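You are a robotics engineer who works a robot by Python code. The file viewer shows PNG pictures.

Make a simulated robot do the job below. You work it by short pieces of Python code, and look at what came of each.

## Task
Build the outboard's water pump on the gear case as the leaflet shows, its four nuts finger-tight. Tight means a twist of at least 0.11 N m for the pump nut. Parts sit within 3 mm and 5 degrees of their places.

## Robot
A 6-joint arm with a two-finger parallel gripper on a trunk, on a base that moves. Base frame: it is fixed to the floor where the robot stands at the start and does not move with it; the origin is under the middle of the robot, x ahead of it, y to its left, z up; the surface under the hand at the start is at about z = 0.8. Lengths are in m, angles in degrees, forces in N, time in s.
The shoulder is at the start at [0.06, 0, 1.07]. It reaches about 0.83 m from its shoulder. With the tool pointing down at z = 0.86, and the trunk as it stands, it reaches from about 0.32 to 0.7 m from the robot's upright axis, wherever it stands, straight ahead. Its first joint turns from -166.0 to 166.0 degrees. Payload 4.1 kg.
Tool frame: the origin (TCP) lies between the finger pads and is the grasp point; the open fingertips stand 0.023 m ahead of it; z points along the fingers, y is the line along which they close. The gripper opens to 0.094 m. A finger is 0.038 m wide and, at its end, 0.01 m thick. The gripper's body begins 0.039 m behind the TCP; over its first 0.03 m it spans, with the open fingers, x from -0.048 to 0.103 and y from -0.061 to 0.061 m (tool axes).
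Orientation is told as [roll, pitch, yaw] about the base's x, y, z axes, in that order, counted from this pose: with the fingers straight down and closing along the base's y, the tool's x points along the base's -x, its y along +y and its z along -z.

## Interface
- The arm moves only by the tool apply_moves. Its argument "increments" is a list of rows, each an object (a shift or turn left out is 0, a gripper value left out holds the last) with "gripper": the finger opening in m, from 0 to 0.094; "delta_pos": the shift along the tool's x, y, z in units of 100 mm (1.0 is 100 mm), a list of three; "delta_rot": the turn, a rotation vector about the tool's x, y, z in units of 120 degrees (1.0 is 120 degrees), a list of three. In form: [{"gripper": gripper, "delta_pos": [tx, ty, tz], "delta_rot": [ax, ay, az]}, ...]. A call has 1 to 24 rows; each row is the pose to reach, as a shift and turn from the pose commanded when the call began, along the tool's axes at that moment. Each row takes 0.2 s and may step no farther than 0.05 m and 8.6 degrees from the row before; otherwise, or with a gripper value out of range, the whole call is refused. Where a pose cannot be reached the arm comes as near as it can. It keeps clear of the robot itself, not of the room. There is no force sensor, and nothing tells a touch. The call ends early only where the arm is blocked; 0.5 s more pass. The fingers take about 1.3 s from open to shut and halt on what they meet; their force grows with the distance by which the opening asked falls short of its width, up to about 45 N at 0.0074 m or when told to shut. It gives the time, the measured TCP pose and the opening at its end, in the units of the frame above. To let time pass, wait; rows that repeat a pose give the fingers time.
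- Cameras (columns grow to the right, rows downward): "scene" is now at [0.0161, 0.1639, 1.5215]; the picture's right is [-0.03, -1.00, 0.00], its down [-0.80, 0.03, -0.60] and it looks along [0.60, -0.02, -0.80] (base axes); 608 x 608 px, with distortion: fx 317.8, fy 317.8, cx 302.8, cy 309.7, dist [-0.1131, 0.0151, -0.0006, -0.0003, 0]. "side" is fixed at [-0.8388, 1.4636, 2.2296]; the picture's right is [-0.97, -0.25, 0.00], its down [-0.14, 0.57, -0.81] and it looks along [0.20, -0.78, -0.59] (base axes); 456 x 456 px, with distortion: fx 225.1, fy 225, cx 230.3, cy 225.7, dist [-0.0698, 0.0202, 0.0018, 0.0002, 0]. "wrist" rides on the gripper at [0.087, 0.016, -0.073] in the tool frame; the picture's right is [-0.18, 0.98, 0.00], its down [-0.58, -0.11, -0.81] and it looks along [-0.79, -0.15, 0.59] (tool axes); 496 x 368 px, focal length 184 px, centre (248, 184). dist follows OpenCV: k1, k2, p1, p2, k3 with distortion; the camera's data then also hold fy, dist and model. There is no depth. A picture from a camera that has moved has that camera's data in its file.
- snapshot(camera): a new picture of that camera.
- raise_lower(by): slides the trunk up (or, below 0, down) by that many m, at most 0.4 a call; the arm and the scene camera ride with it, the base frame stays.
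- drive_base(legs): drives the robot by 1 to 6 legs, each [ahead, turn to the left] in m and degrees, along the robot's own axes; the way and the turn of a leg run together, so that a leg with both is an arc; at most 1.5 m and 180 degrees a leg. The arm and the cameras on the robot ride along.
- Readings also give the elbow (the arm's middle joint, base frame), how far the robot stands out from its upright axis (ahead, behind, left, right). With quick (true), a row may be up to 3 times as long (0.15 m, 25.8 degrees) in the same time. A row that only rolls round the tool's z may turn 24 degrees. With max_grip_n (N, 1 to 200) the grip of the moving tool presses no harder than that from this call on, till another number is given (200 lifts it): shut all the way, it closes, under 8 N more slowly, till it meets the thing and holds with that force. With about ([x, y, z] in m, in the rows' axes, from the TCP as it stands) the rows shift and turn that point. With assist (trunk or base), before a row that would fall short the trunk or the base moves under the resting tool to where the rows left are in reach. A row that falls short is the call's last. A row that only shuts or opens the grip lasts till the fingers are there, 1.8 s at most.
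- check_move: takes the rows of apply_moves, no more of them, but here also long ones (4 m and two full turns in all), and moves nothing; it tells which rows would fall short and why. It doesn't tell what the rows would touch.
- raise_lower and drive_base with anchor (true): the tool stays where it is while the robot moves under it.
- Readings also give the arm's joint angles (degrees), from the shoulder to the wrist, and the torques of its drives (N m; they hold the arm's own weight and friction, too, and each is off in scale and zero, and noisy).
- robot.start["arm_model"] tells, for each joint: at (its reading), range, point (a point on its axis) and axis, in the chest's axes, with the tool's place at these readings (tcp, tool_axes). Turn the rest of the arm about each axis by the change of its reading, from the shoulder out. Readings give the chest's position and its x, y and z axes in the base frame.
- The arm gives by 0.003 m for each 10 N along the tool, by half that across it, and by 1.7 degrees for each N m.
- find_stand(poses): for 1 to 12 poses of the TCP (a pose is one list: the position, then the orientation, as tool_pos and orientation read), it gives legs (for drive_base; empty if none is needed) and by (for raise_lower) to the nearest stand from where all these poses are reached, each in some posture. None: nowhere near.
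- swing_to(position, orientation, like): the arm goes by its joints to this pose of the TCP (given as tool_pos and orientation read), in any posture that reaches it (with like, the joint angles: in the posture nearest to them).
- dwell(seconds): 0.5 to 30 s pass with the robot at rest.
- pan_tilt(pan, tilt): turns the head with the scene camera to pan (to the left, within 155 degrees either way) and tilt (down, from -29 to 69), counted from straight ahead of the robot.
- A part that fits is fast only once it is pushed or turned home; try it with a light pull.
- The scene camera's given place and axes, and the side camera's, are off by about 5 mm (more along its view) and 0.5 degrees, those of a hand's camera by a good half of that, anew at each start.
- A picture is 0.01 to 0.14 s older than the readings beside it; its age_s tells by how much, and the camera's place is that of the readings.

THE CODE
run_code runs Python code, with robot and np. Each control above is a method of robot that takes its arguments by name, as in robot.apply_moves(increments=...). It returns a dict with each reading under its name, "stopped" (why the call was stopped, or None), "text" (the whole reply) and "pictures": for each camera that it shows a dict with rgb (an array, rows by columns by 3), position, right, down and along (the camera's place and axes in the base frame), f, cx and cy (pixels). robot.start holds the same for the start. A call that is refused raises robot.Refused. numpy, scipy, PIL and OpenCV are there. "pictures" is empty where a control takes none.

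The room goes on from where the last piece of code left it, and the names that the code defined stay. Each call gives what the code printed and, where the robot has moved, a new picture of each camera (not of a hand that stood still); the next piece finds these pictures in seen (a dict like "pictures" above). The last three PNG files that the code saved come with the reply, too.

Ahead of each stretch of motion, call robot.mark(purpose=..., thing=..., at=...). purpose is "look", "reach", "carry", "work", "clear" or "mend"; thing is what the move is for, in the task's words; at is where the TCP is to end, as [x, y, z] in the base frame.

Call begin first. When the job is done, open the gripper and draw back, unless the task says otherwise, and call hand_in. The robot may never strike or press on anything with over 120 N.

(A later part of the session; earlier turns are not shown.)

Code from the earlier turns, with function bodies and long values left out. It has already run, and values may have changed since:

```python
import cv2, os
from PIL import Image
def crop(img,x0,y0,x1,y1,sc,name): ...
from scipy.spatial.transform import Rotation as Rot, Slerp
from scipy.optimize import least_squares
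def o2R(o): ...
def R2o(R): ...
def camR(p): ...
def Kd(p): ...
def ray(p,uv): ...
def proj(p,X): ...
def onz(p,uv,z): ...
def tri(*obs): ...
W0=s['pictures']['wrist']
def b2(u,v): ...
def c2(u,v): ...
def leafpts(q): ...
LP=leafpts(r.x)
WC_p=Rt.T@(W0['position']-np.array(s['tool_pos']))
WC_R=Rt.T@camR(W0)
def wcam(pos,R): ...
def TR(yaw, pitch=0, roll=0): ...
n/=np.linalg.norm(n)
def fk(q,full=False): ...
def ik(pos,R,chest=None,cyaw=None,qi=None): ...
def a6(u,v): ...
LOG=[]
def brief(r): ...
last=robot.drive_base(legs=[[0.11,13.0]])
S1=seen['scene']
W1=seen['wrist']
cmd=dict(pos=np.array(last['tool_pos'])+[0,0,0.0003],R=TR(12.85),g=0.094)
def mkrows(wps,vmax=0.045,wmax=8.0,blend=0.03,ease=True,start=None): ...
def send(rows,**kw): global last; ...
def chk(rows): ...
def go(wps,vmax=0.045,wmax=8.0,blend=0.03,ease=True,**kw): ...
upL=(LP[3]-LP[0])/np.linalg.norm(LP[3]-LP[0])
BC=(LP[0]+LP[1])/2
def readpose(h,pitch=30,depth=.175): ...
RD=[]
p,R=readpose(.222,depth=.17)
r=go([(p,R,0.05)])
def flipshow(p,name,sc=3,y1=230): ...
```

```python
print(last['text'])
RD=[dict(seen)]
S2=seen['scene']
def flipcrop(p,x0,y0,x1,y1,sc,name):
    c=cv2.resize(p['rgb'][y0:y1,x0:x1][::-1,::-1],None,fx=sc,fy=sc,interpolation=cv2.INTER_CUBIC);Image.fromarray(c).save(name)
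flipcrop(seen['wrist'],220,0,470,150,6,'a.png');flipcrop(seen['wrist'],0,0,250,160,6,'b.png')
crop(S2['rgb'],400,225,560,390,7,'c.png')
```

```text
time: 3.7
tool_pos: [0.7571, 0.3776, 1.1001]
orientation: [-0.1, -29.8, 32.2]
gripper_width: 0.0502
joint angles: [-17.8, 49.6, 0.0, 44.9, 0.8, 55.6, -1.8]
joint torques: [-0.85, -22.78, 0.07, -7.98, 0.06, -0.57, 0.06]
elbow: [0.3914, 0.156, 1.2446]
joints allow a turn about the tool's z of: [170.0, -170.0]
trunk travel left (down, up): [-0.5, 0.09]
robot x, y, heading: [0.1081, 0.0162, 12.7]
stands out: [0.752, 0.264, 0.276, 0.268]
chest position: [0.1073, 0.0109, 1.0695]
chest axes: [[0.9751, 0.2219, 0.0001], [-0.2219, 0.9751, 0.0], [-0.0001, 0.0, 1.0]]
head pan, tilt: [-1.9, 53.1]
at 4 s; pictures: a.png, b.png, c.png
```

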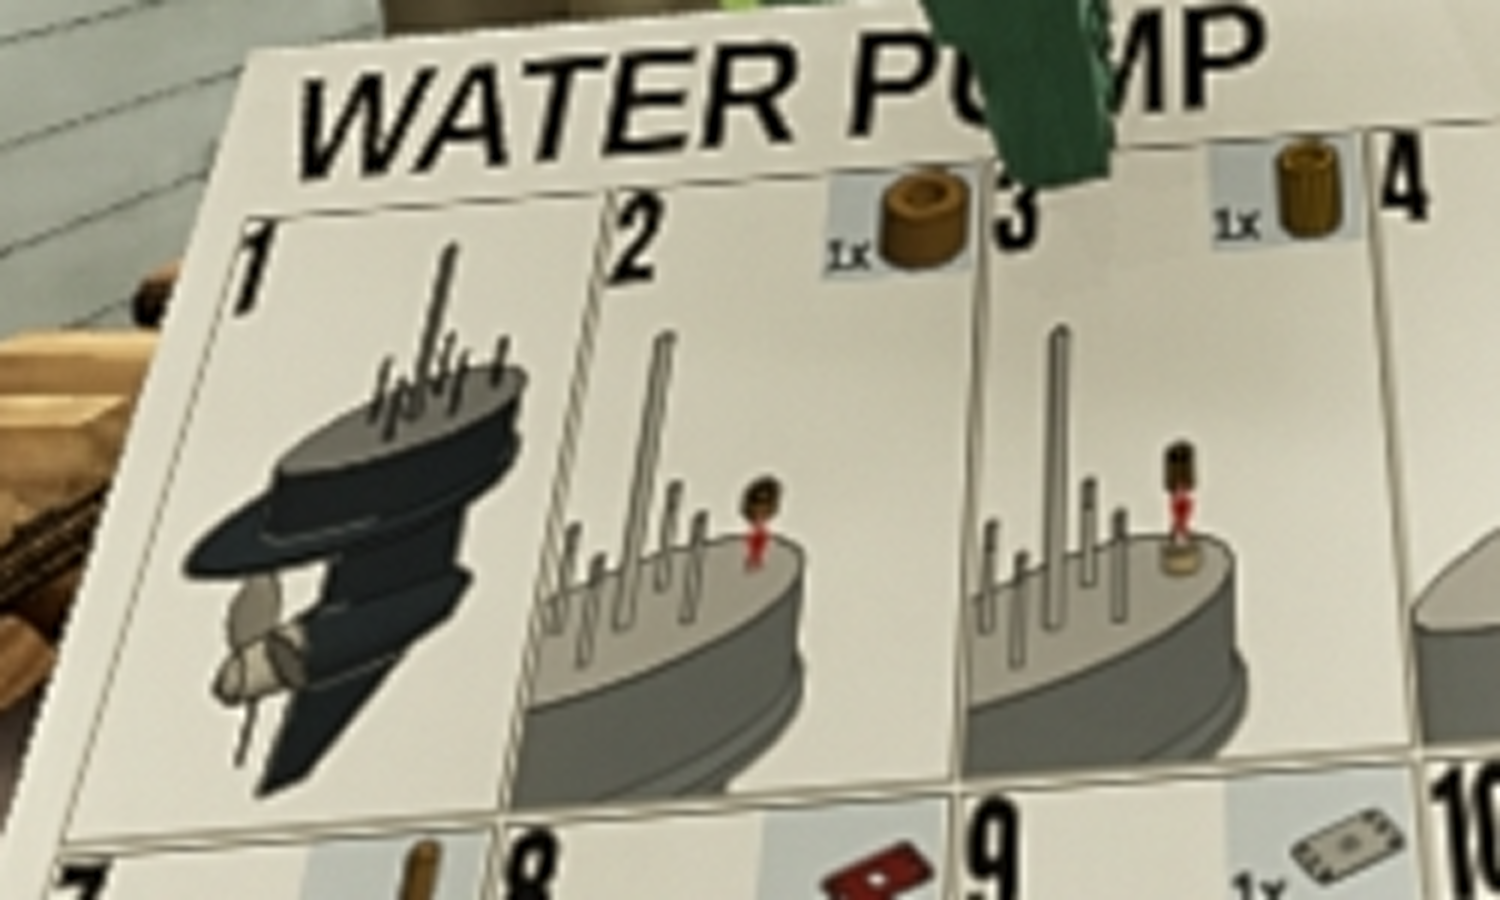

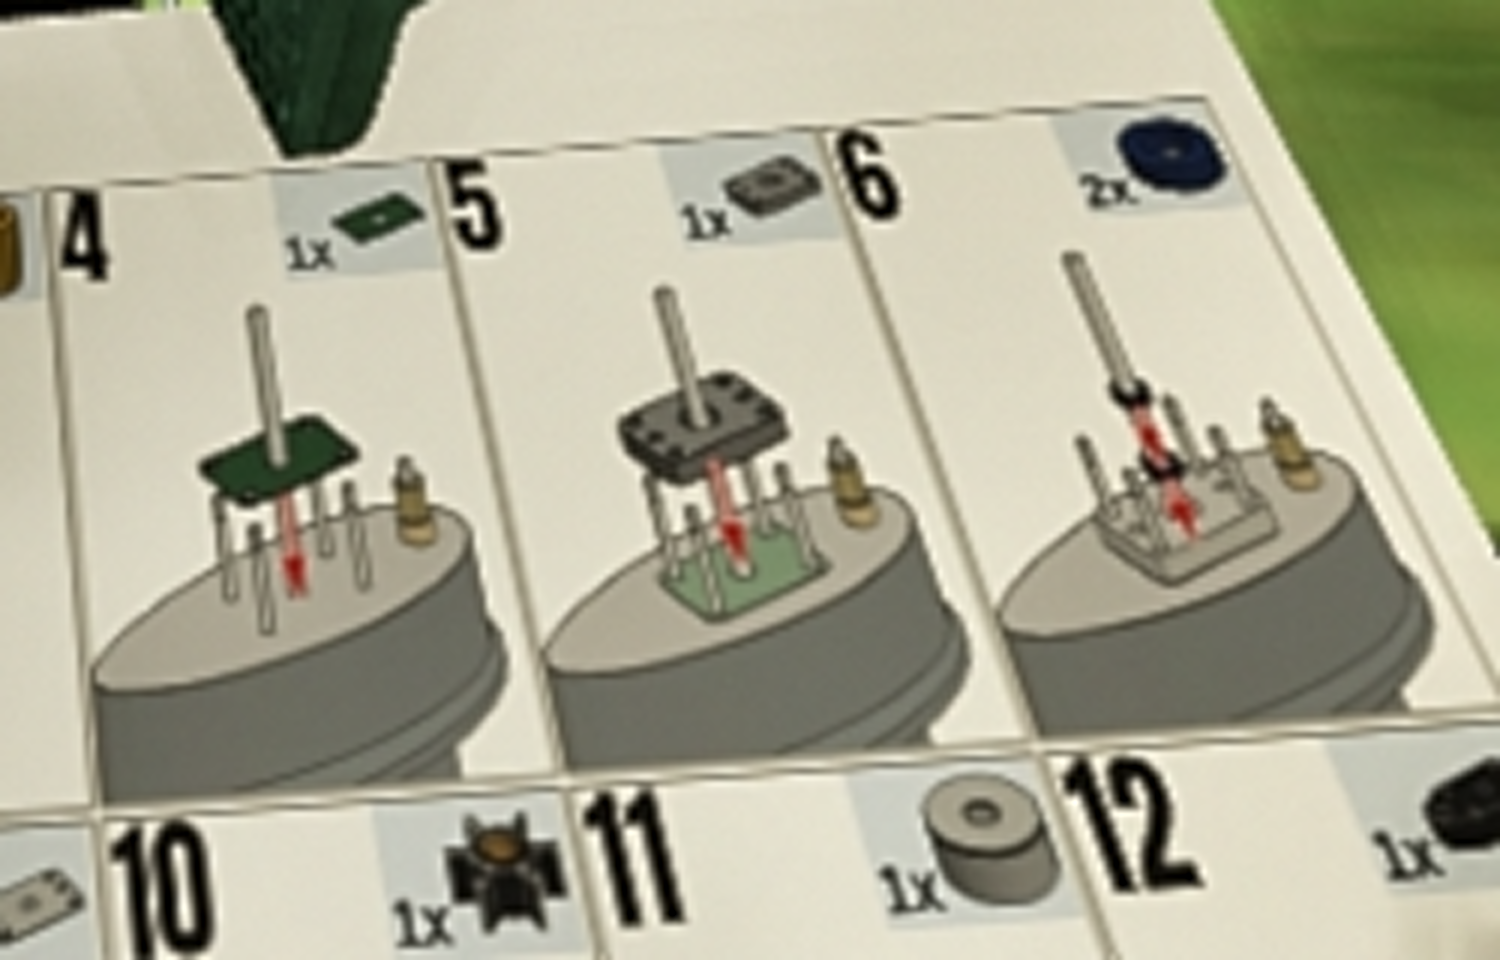

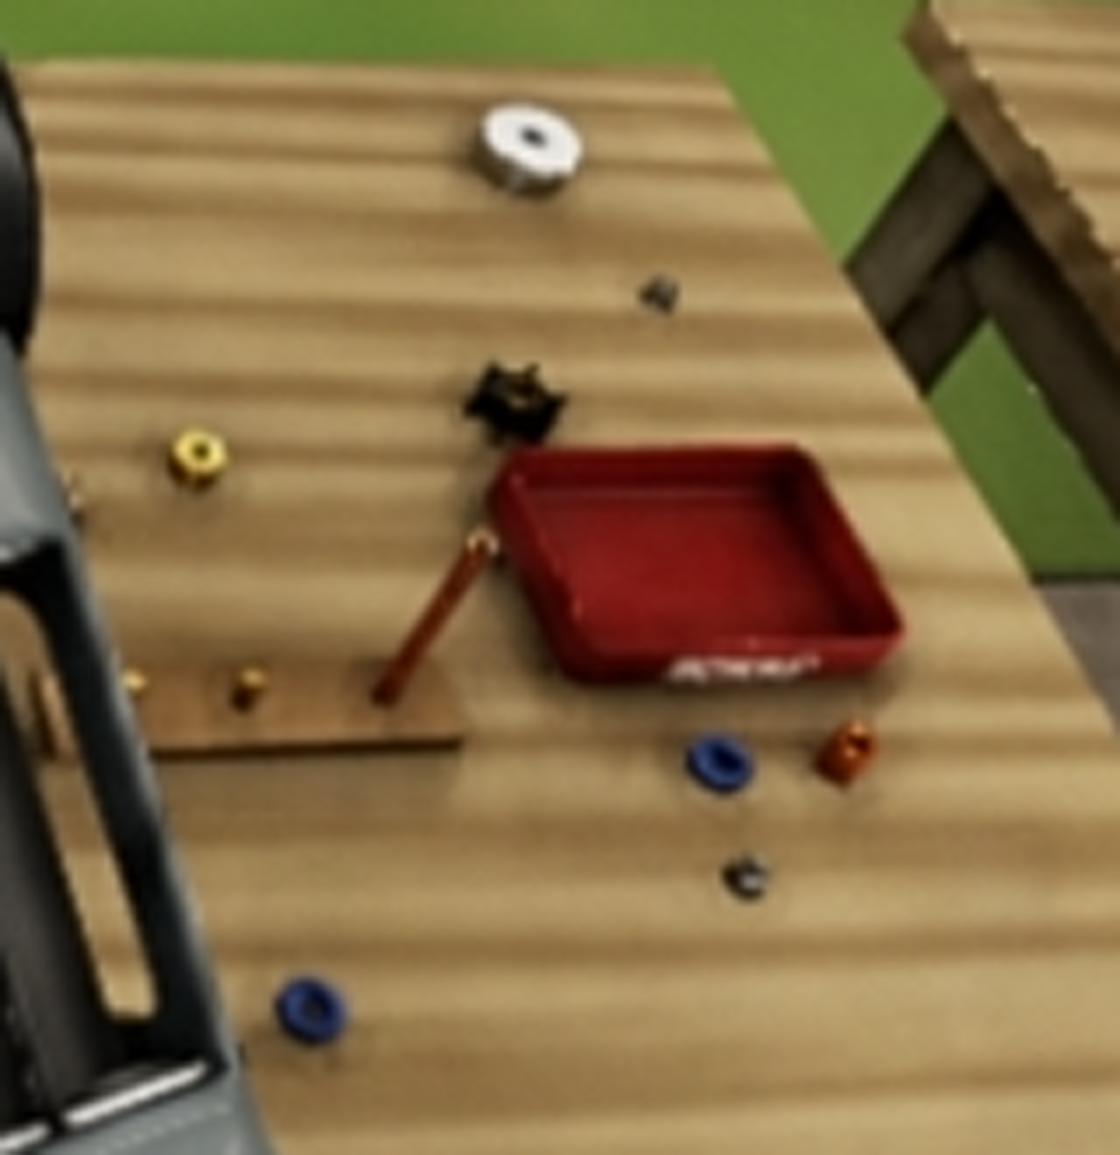

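```python
def snap(c='wrist'):
    global last
    r=robot.snapshot(camera=c);return r['pictures'][c]
p,R=readpose(.135,depth=.17);robot.mark(purpose='look',thing='leaflet',at=list(p))
go([(p,R,0.05)]);w2=snap()
p,R=readpose(.05,depth=.17);robot.mark(purpose='look',thing='leaflet',at=list(p))
go([(p,R,0.05)]);w3=snap()
flipcrop(w2,220,0,470,150,6,'a.png');flipcrop(w2,0,0,250,160,6,'b.png')
```

```text
rows 3 ik worst 0 qmin [-18.3  42.    0.   52.8   0.8  36.9  -1.9] qmax [-17.8  47.3   0.   71.1   1.   50.   -1.4]
t 4.8 cmd [0.7199 0.3609 1.0253] err mm [-4.6  0.9 -1.9] deg [-0.1  0.   0.1] w 0.0502 chest z 1.0695 stopped None
rows 3 ik worst 0 qmin [-19.2  40.1   0.   76.6   0.2  21.9  -1.2] qmax [-18.6  40.9   0.   88.    0.7  32.4  -0.3]
t 6.0 cmd [0.6787 0.3446 0.9527] err mm [-3.4  0.3 -0.1] deg [-0.1 -0.  -0. ] w 0.0502 chest z 1.0695 stopped None
at 6 s; pictures: scene, wrist, side, a.png, b.png
```

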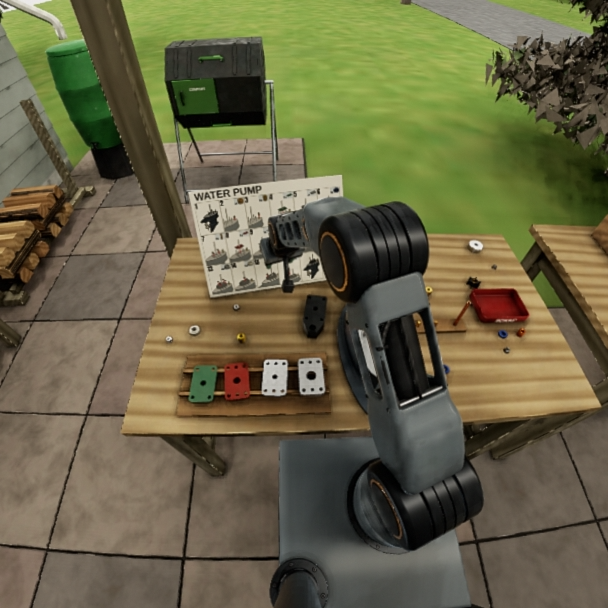

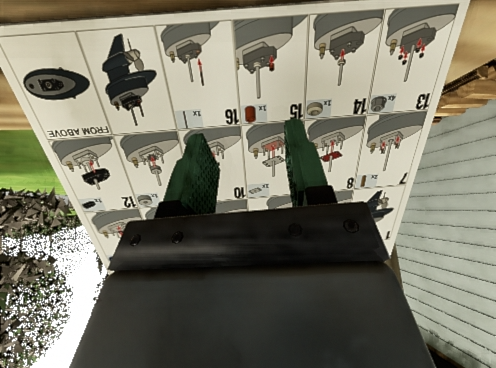

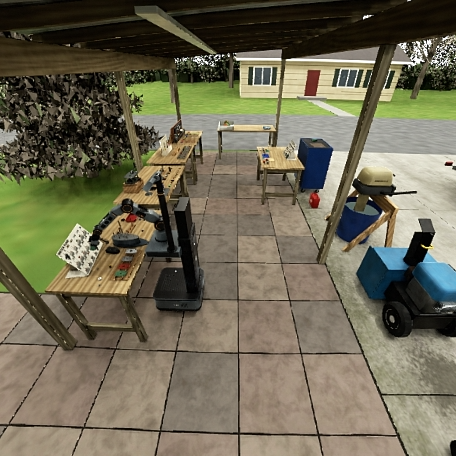

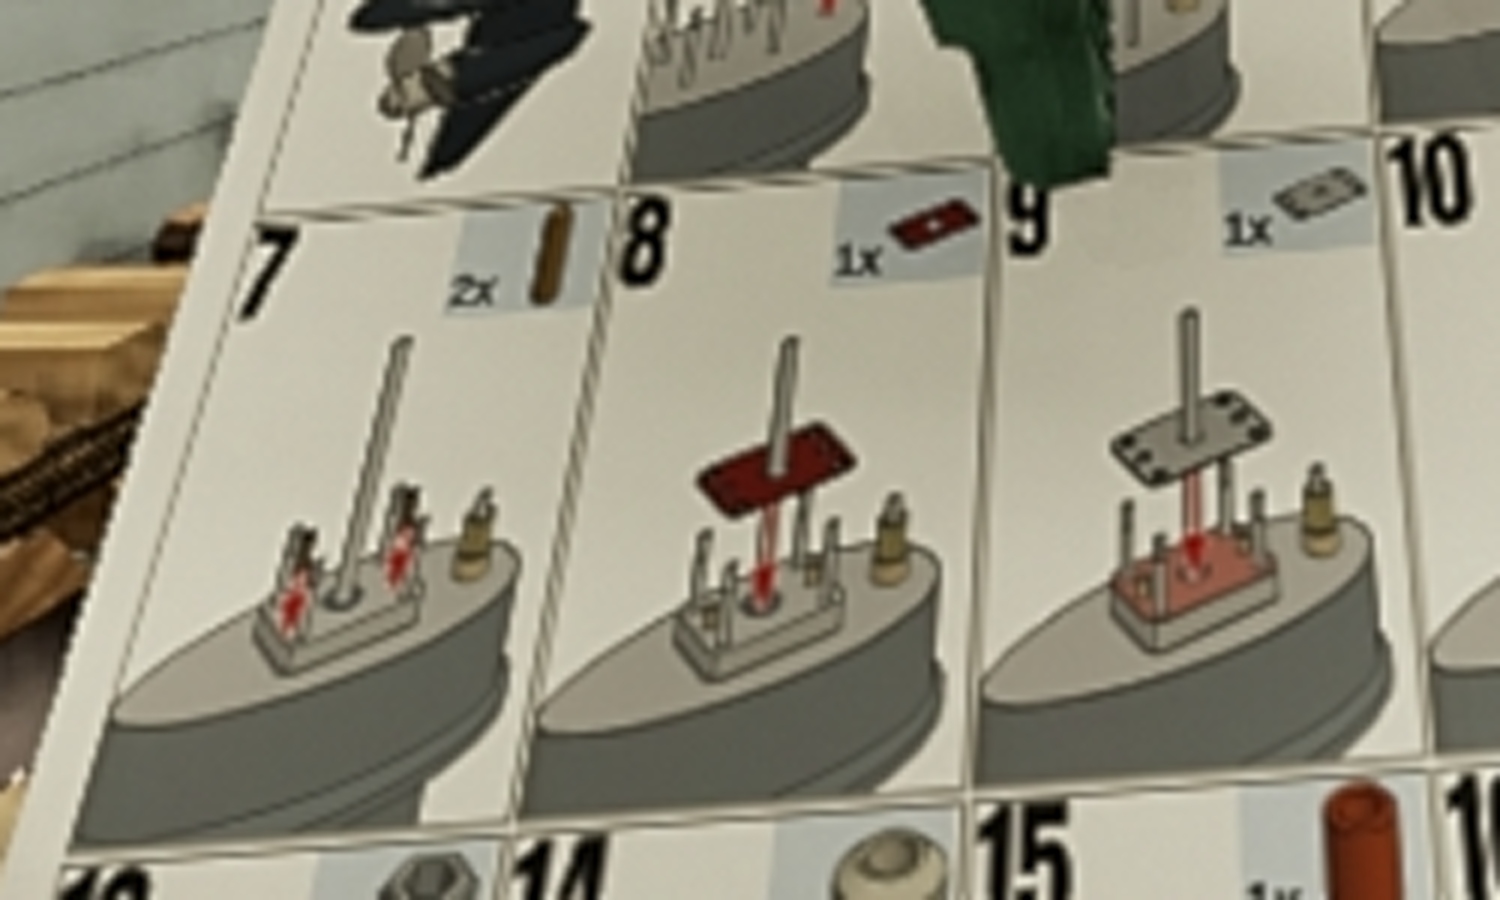

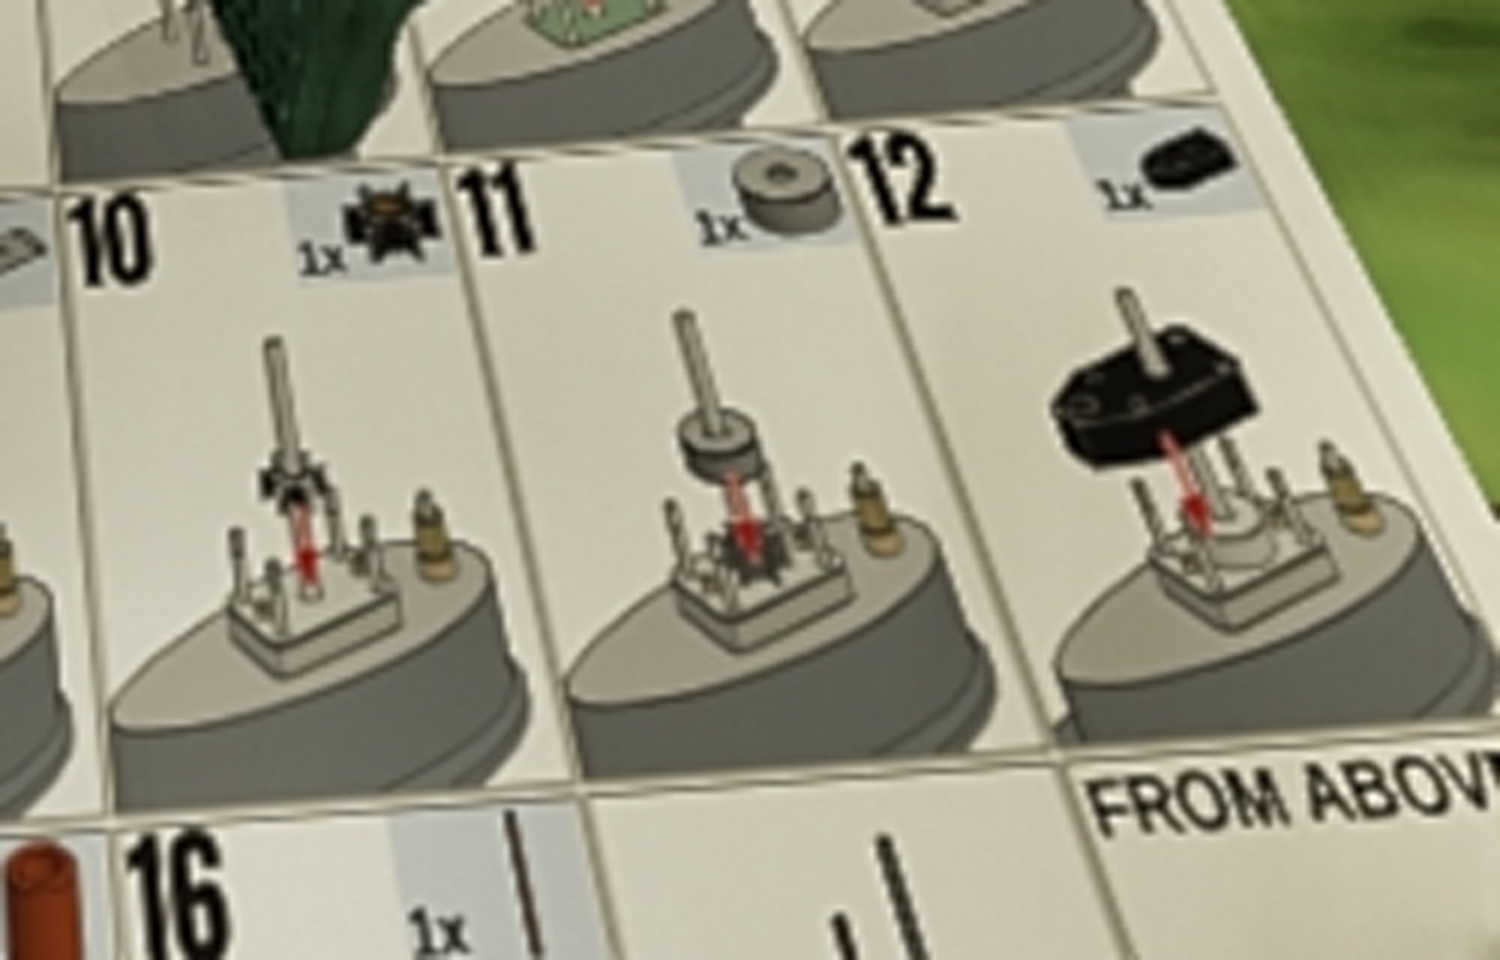

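```python
S3=seen['scene']
flipcrop(w3,220,0,470,150,6,'a.png');flipcrop(w3,0,0,250,160,6,'b.png')
```

```text
at 6 s; pictures: a.png, b.png
```

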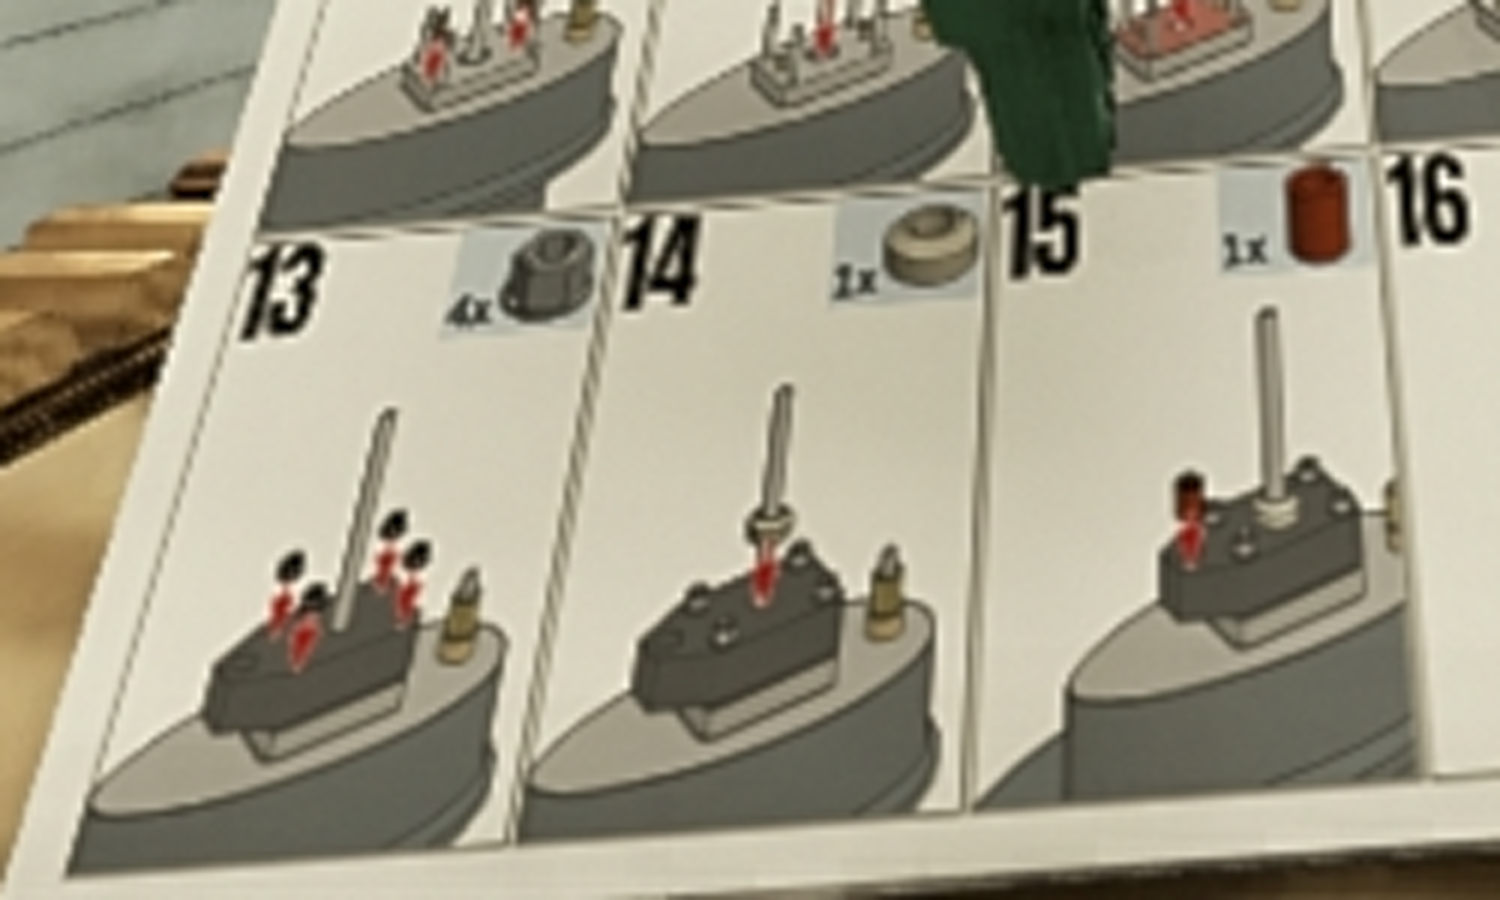

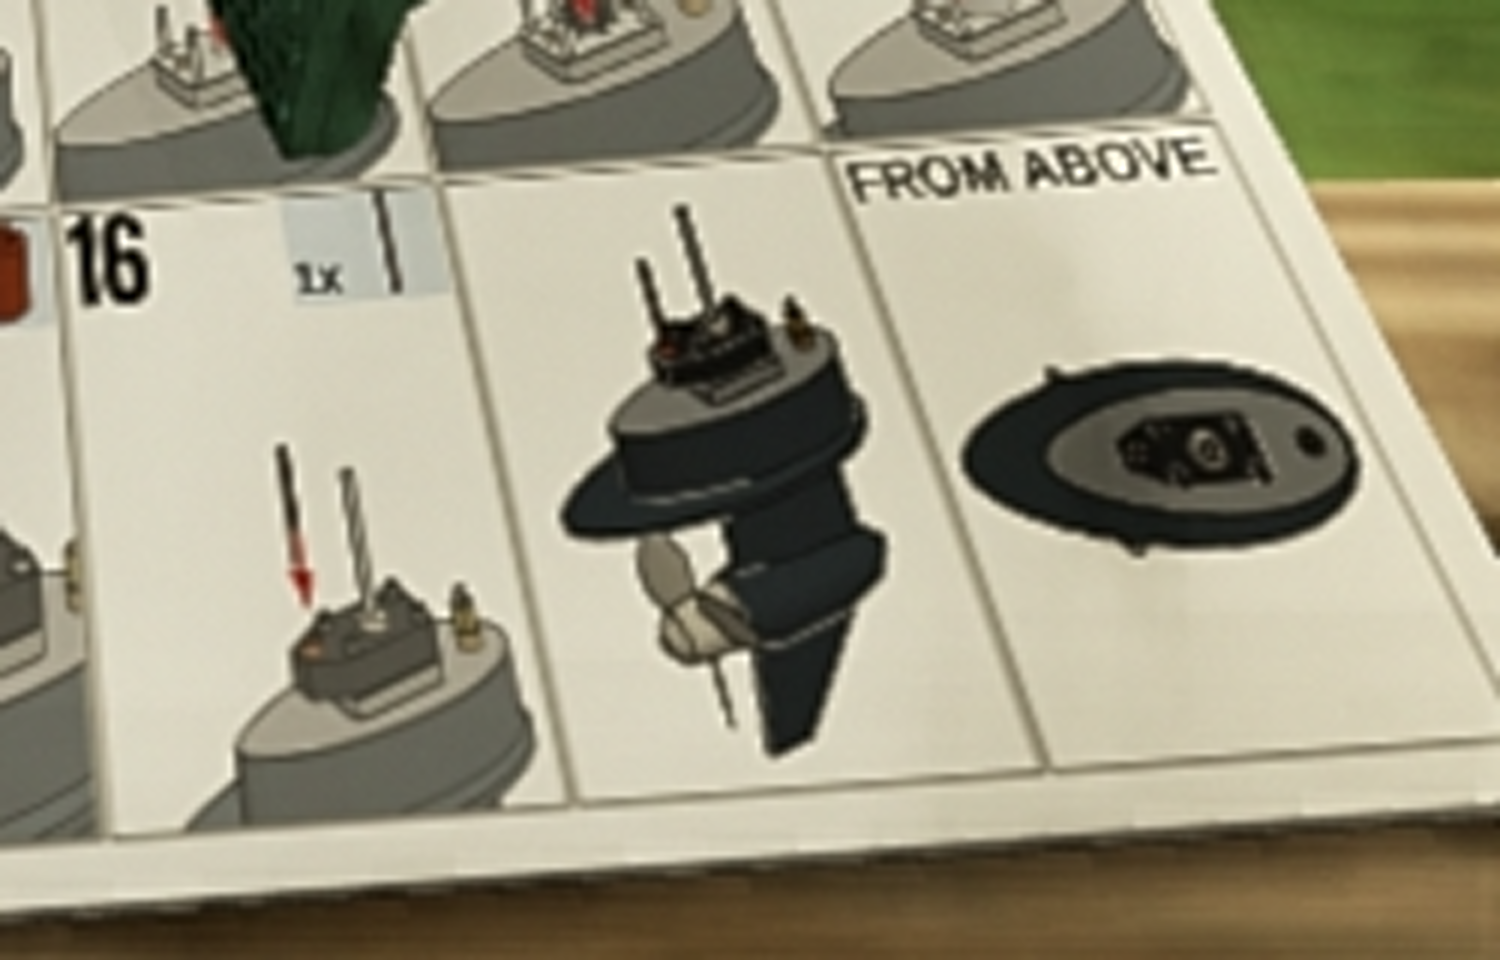

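```python
def fkw(r):
    p,R=fk(np.array(r['joint angles']));C=np.array(r['chest axes']).T
    return np.array(r['chest position'])+C@p,C@R
for l in LOG:
    p,R=fkw(l['r']);print('fk-cmd',((p-l['cmd']['pos'])*1000).round(1),'meas-cmd',(l['e']*1000).round(1),l['r']['chest position'],l['r']['robot x, y, heading'],Rot.from_matrix(R@l['cmd']['R'].T).as_rotvec(degrees=True).round(2))
for i in range(3):
    r=robot.snapshot(camera='wrist');print(r.keys() if i==0 else '',r.get('tool_pos'),r['pictures']['wrist']['position'])
print(r['text'])
a=r['pictures']['wrist']['rgb'].astype(float);b=w3['rgb'].astype(float);print(np.std(a-b),np.median(abs(a-b)))
for w,l in zip((RD[0]['wrist'],w2,w3),LOG):
    R=o2R(l['r']['orientation']);print(R.T@(w['position']-l['r']['tool_pos']),Rot.from_matrix(R.T@camR(w)@WC_R.T).as_rotvec(degrees=True))
def c7(u,v): return (400+(u+.5)/7-.5,225+(v+.5)/7-.5)
for nme,a in dict(cup=(531,140),nut4=(659,293),imp=(515,395),bush=(200,453),blue2=(719,760),grom=(852,745),nut3=(748,878),blue1=(311,1008),tube=(383,697),dow2=(245,700)).items(): print(nme,onz(S2,c7(*a),0.812))
print('shaft top',tri((S1,(386,268.5)),(W0,c2(828,604))),'base',tri((S1,(372,322)),(W0,c2(805,360))))
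crop(S1['rgb'],320,250,460,430,7,'a.png');crop(W1['rgb'],0,0,260,200,5,'b.png')
```

```text
fk-cmd [-5.  -1.2  0.9] meas-cmd [-4.8  0.1  0.4] [0.1073, 0.0109, 1.0695] [0.1081, 0.0162, 12.7] [-0.13  0.02  0.01]
fk-cmd [-3.6  0.4 -0.6] meas-cmd [-4.6  0.9 -1.9] [0.1075, 0.011, 1.0695] [0.1081, 0.0162, 12.7] [-0.11 -0.06  0.02]
fk-cmd [-2.7 -0.7 -0.9] meas-cmd [-3.4  0.3 -0.1] [0.1075, 0.011, 1.0695] [0.1081, 0.0162, 12.7] [-0.11 -0.06  0.02]
dict_keys(['stopped', 'text', 'taken', 'pictures']) None [0.5718 0.2999 0.9726]
 None [0.5718 0.2999 0.9726]
 None [0.5718 0.2999 0.9726]
taken
1.5041773830549325 2.0
[ 0.0888  0.0147 -0.0751] [0.0213 0.1017 0.0403]
[ 0.0864  0.0154 -0.0741] [ 0.0672 -0.0329  0.0307]
[ 0.0866  0.0168 -0.0731] [-0.0042  0.1611 -0.0767]
cup [ 0.9992 -0.2574  0.812 ]
nut4 [ 0.9015 -0.3041  0.812 ]
imp [ 0.8194 -0.2232  0.812 ]
bush [ 0.7556 -0.0778  0.812 ]
blue2 [ 0.6343 -0.282   0.812 ]
grom [ 0.6521 -0.3412  0.812 ]
nut3 [ 0.5802 -0.2841  0.812 ]
blue1 [ 0.4952 -0.1073  0.812 ]
tube [ 0.6399 -0.1459  0.812 ]
dow2 [ 0.628  -0.0898  0.812 ]
shaft top (array([0.5634, 0.0906, 1.0615]), array([0.0044, 0.0044])) base (array([0.5804, 0.0875, 0.8471]), array([0.001, 0.001]))
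at 6 s; pictures: a.png, b.png
```

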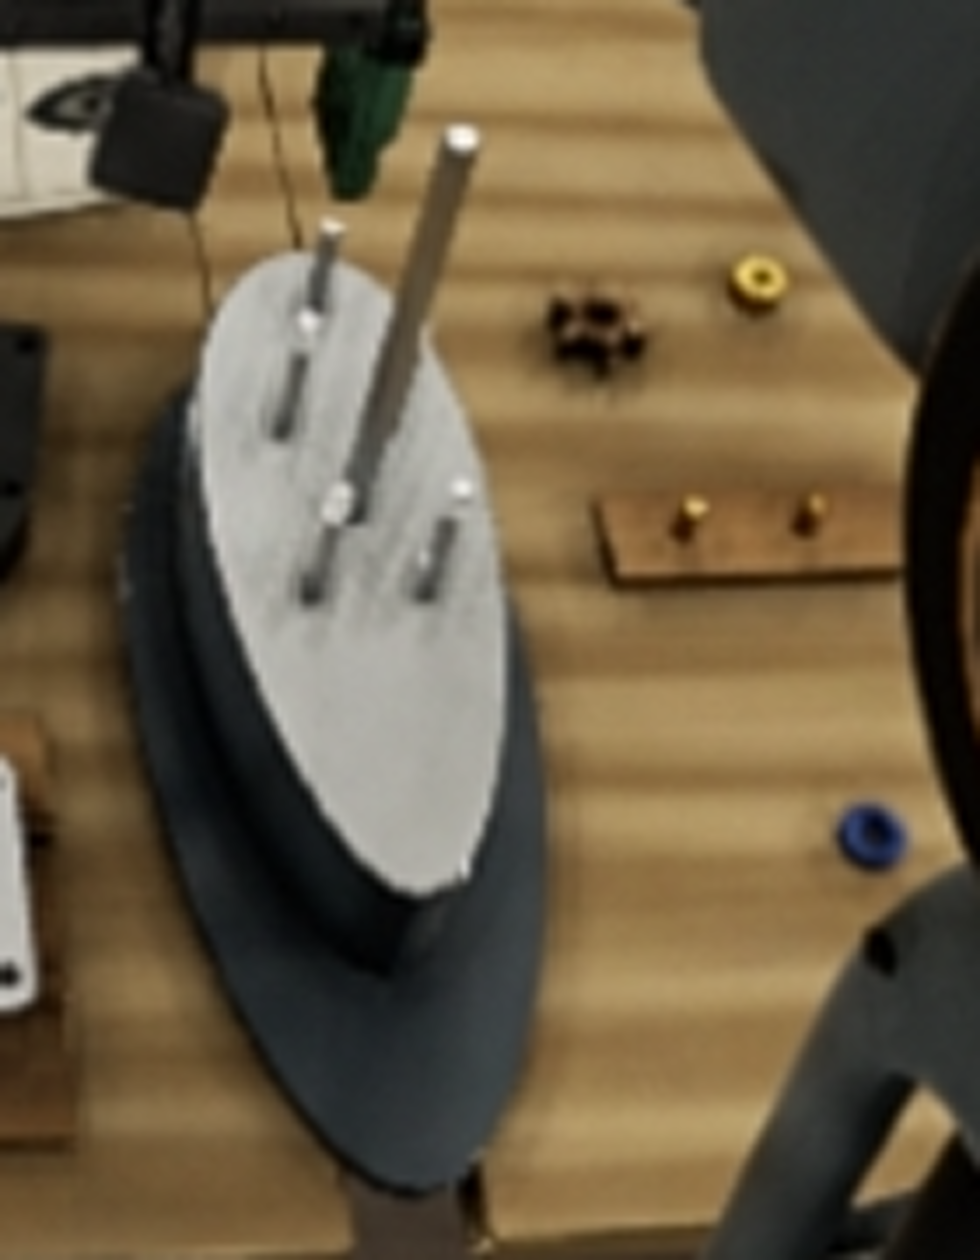

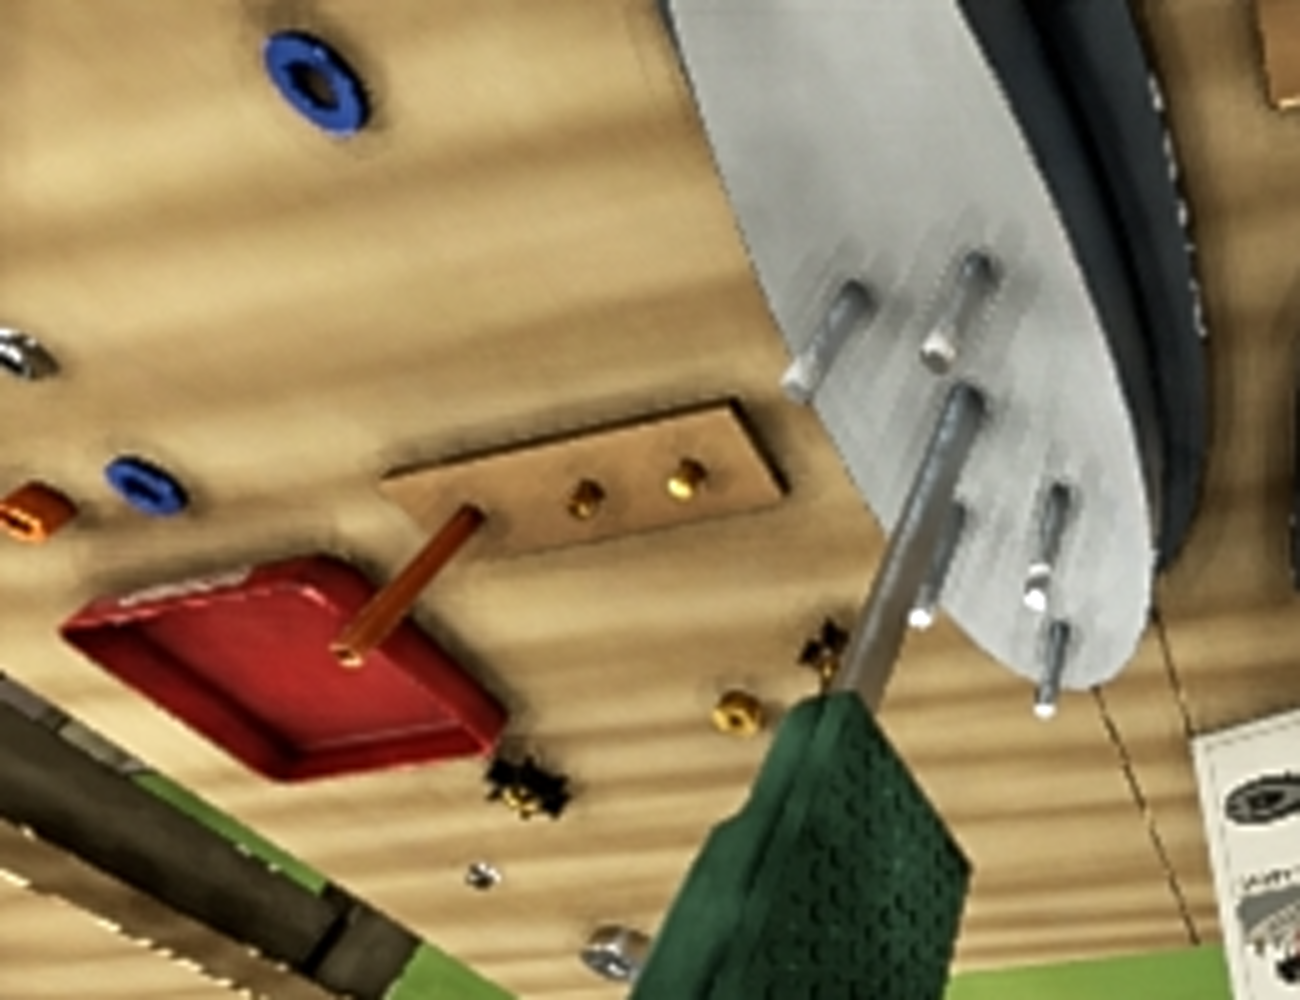

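```python
from PIL import ImageDraw
def zoom(p,x0,y0,x1,y1,sc,name=None,gamma=1.0,pts=None,lines=None,grid=10):
    img=p['rgb'] if isinstance(p,dict) else p
    x0,y0,x1,y1=[int(round(a)) for a in (x0,y0,x1,y1)];x0=max(x0,0);y0=max(y0,0);x1=min(x1,img.shape[1]);y1=min(y1,img.shape[0])
    c=cv2.resize(img[y0:y1,x0:x1].astype(np.float32),None,fx=sc,fy=sc,interpolation=cv2.INTER_CUBIC)
    c=(np.clip(c/255,0,1)**gamma*255).astype(np.uint8);I=Image.fromarray(c);D=ImageDraw.Draw(I)
    T=lambda u,v:((u-x0+.5)*sc-.5,(v-y0+.5)*sc-.5)
    for u in range(-(-x0//grid)*grid,x1,grid): a,_=T(u,0);D.line([a,0,a,7],fill=(255,255,0));D.text((a+2,6),str(u),fill=(255,255,0),stroke_width=1,stroke_fill=(0,0,0))
    for v in range(-(-y0//grid)*grid,y1,grid): _,b=T(0,v);D.line([0,b,7,b],fill=(255,255,0));D.text((8,b-5),str(v),fill=(255,255,0),stroke_width=1,stroke_fill=(0,0,0))
    cols=[(255,0,255),(0,255,255),(255,60,0),(0,255,0)]
    if pts is not None:
        for u,v in np.atleast_2d(pts): a,b=T(u,v);D.line([a-4,b,a+4,b],fill=(255,0,0));D.line([a,b-4,a,b+4],fill=(255,0,0))
    for L in lines or []:
        k=0
        if isinstance(L,tuple): L,k=L
        D.line([T(u,v) for u,v in L],fill=cols[k],width=1)
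    if name: I.save(name)
    return I
def unz(x0,y0,sc): return lambda a,b:(x0+(a+.5)/sc-.5,y0+(b+.5)/sc-.5)
zoom(W1,100,100,240,240,8,'a.png',gamma=.6);zoom(W1,280,95,420,235,8,'b.png',gamma=.6);zoom(RD[0]['wrist'],150,100,350,225,7,'c.png',gamma=.6)
```

```text
at 6 s; pictures: a.png, b.png, c.png
```

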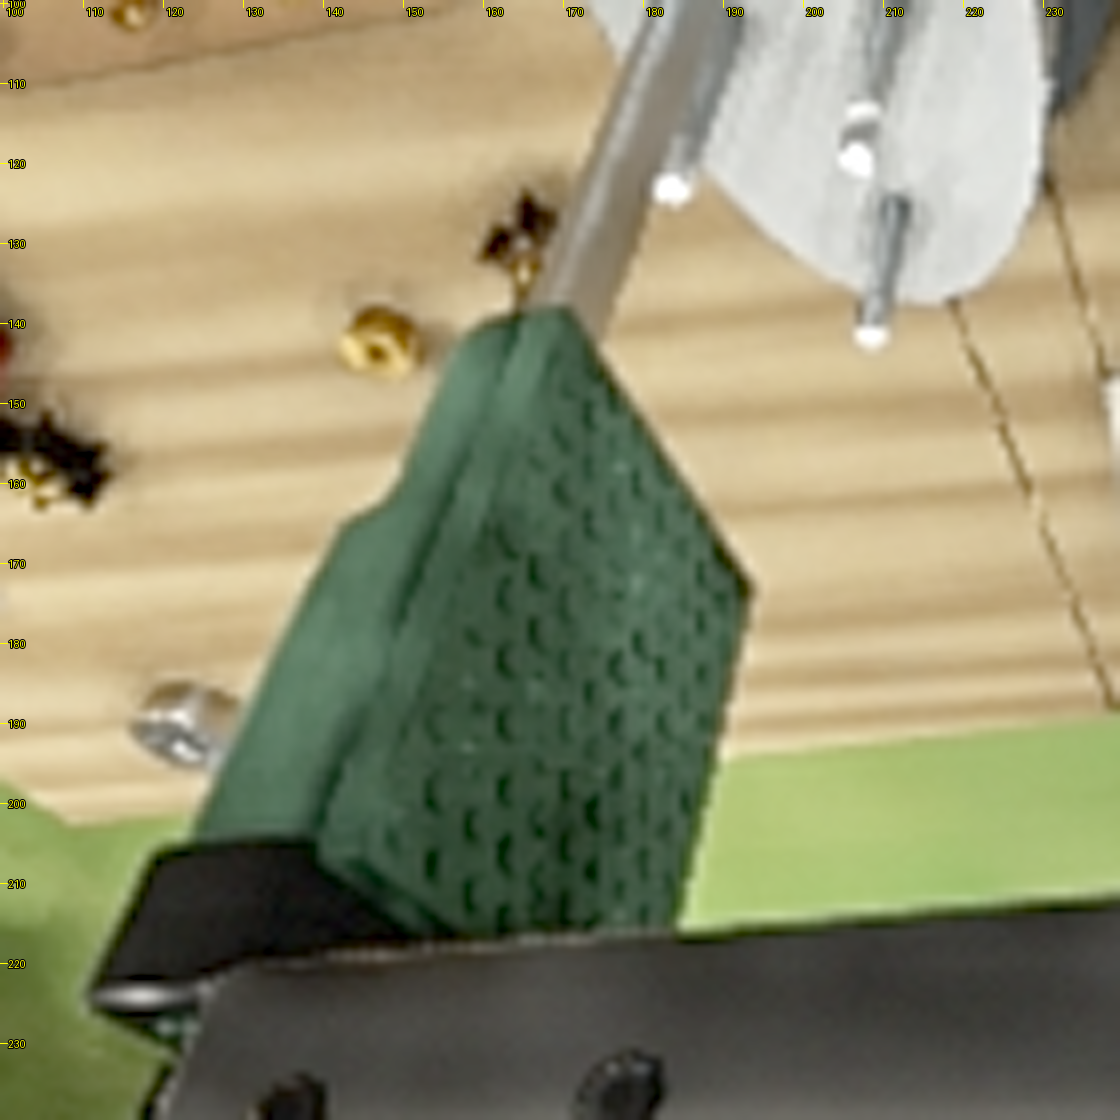

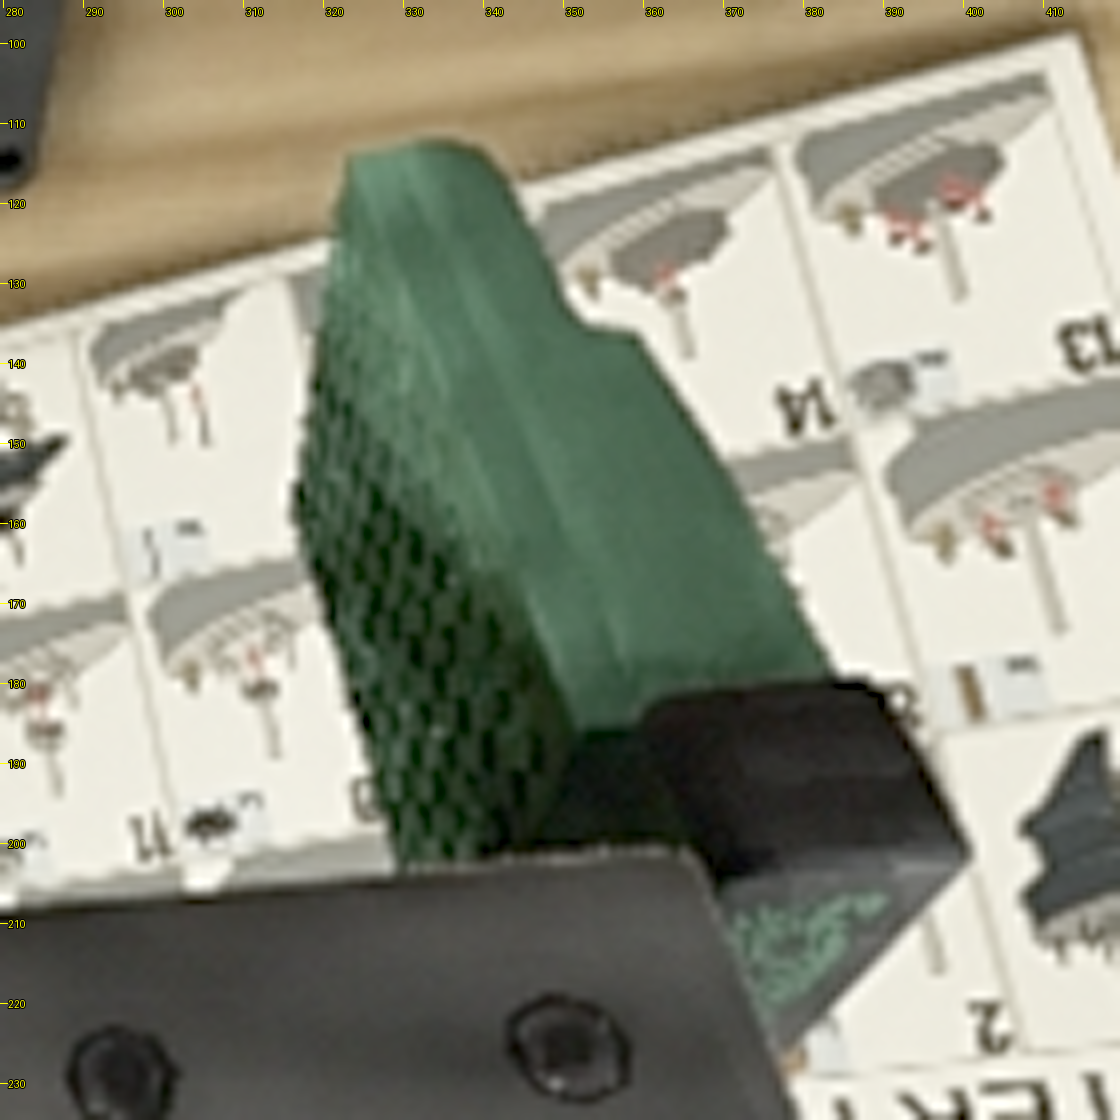

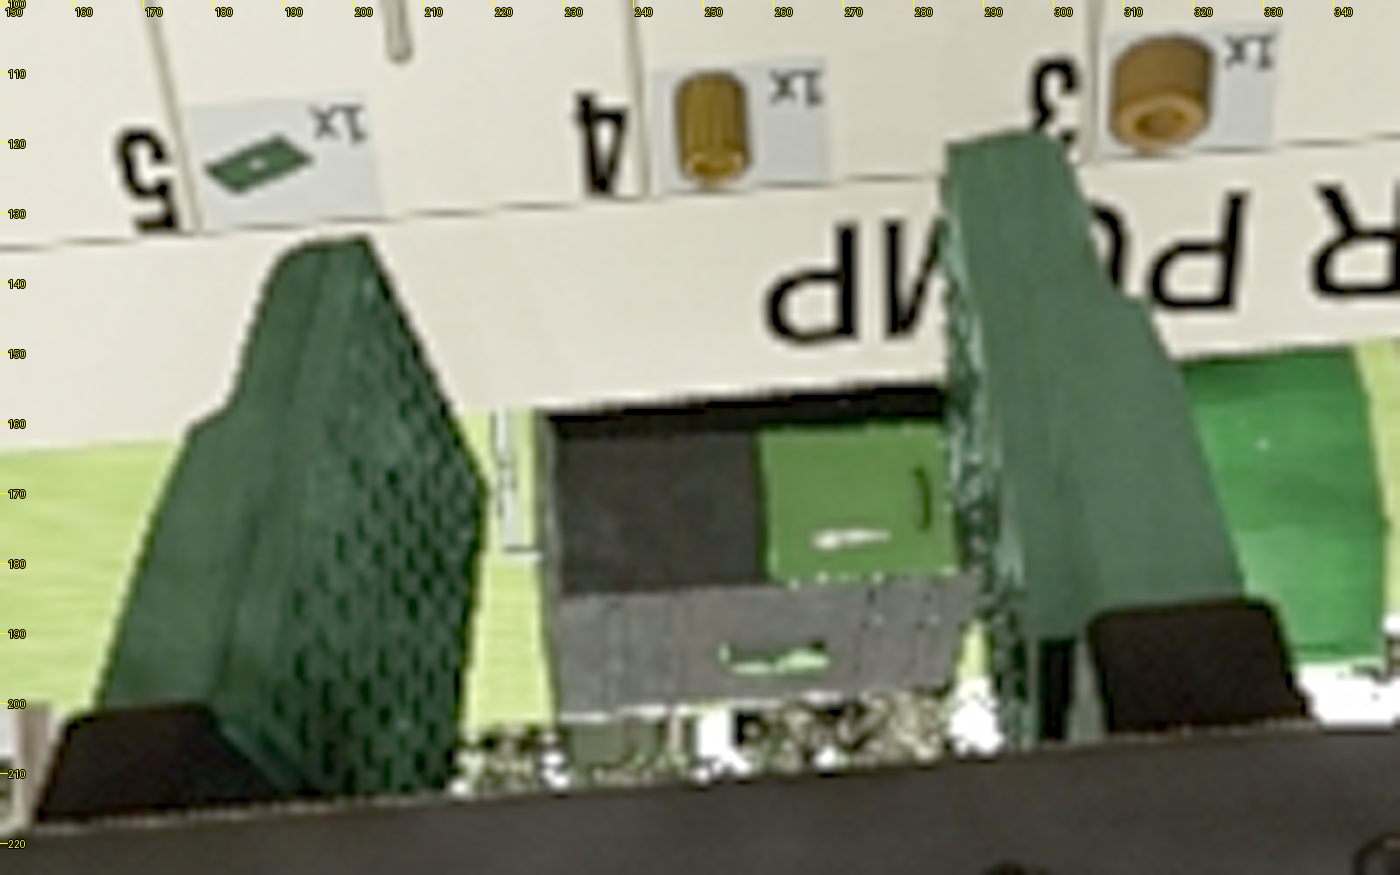

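```python
# nominal mount from the pictures' own data
Ms=[o2R(l['r']['orientation']).T@camR(w) for w,l in zip((RD[0]['wrist'],w2,w3),LOG)]+[WC_R]
WC_R=Rot.from_matrix(np.array(Ms)).mean().as_matrix();WC_p=np.array([.087,.016,-.0735])
def pin(Xc): Xc=np.atleast_2d(Xc);return np.c_[248+184.1*Xc[:,0]/Xc[:,2],184+184.1*Xc[:,1]/Xc[:,2]]
FX=np.array([(1,-.04685),(1,-.0251),(1,.04685),(1,.0251),(-1,-.04685),(-1,-.0251),(-1,.04685)])
FU=np.array([(170.5,138),(200.3,133.2),(323,114),(283.5,120),(194,173),(217.6,169.5),(316,157.5)])
def fres(x):
    X=np.c_[FX[:,0]*x[3],FX[:,1],np.full(len(FX),.023)]
    return (pin((X-x[:3])@WC_R)-FU).ravel()
r=least_squares(fres,[*WC_p,.019]);print(r.x,r.fun.round(1))
def toolplane(uv,ax,val,cp):
    v=WC_R@np.array([(uv[0]-248)/184.1,(uv[1]-184)/184.1,1]);return cp+v*(val-cp[ax])/v[ax]
cp=r.x[:3]
print('pad top near',toolplane((352,186),1,.04685,cp),toolplane((295,191),1,.0251,cp))
for uv in [(130,220),(363,200),(111,270),(386,259)]: print(uv,toolplane(uv,2,-.039,cp),toolplane(uv,0,.027,cp))
zoom(S3,240,205,340,305,10,'a.png',gamma=.6);zoom(S1,295,135,400,290,8,'b.png',gamma=.6)
```

```text
[ 0.0845  0.0167 -0.07    0.0176] [-1.1  0.2  1.3 -0.1 -0.4 -0.1 -0.   0.1 -1.3 -0.1  1.6  0.1 -0.2 -0. ]
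pad top near [ 0.0174  0.0469 -0.0267] [ 0.0108  0.0251 -0.0221]
(130, 220) [ 0.0281 -0.0405 -0.039 ] [ 0.027  -0.0417 -0.0384]
(363, 200) [ 0.0275  0.0438 -0.039 ] [ 0.027   0.0441 -0.0387]
(111, 270) [-0.0497 -0.118  -0.039 ] [ 0.027  -0.0411 -0.0567]
(386, 259) [-0.0534  0.0809 -0.039 ] [ 0.027   0.0435 -0.0571]
at 6 s; pictures: a.png, b.png
```

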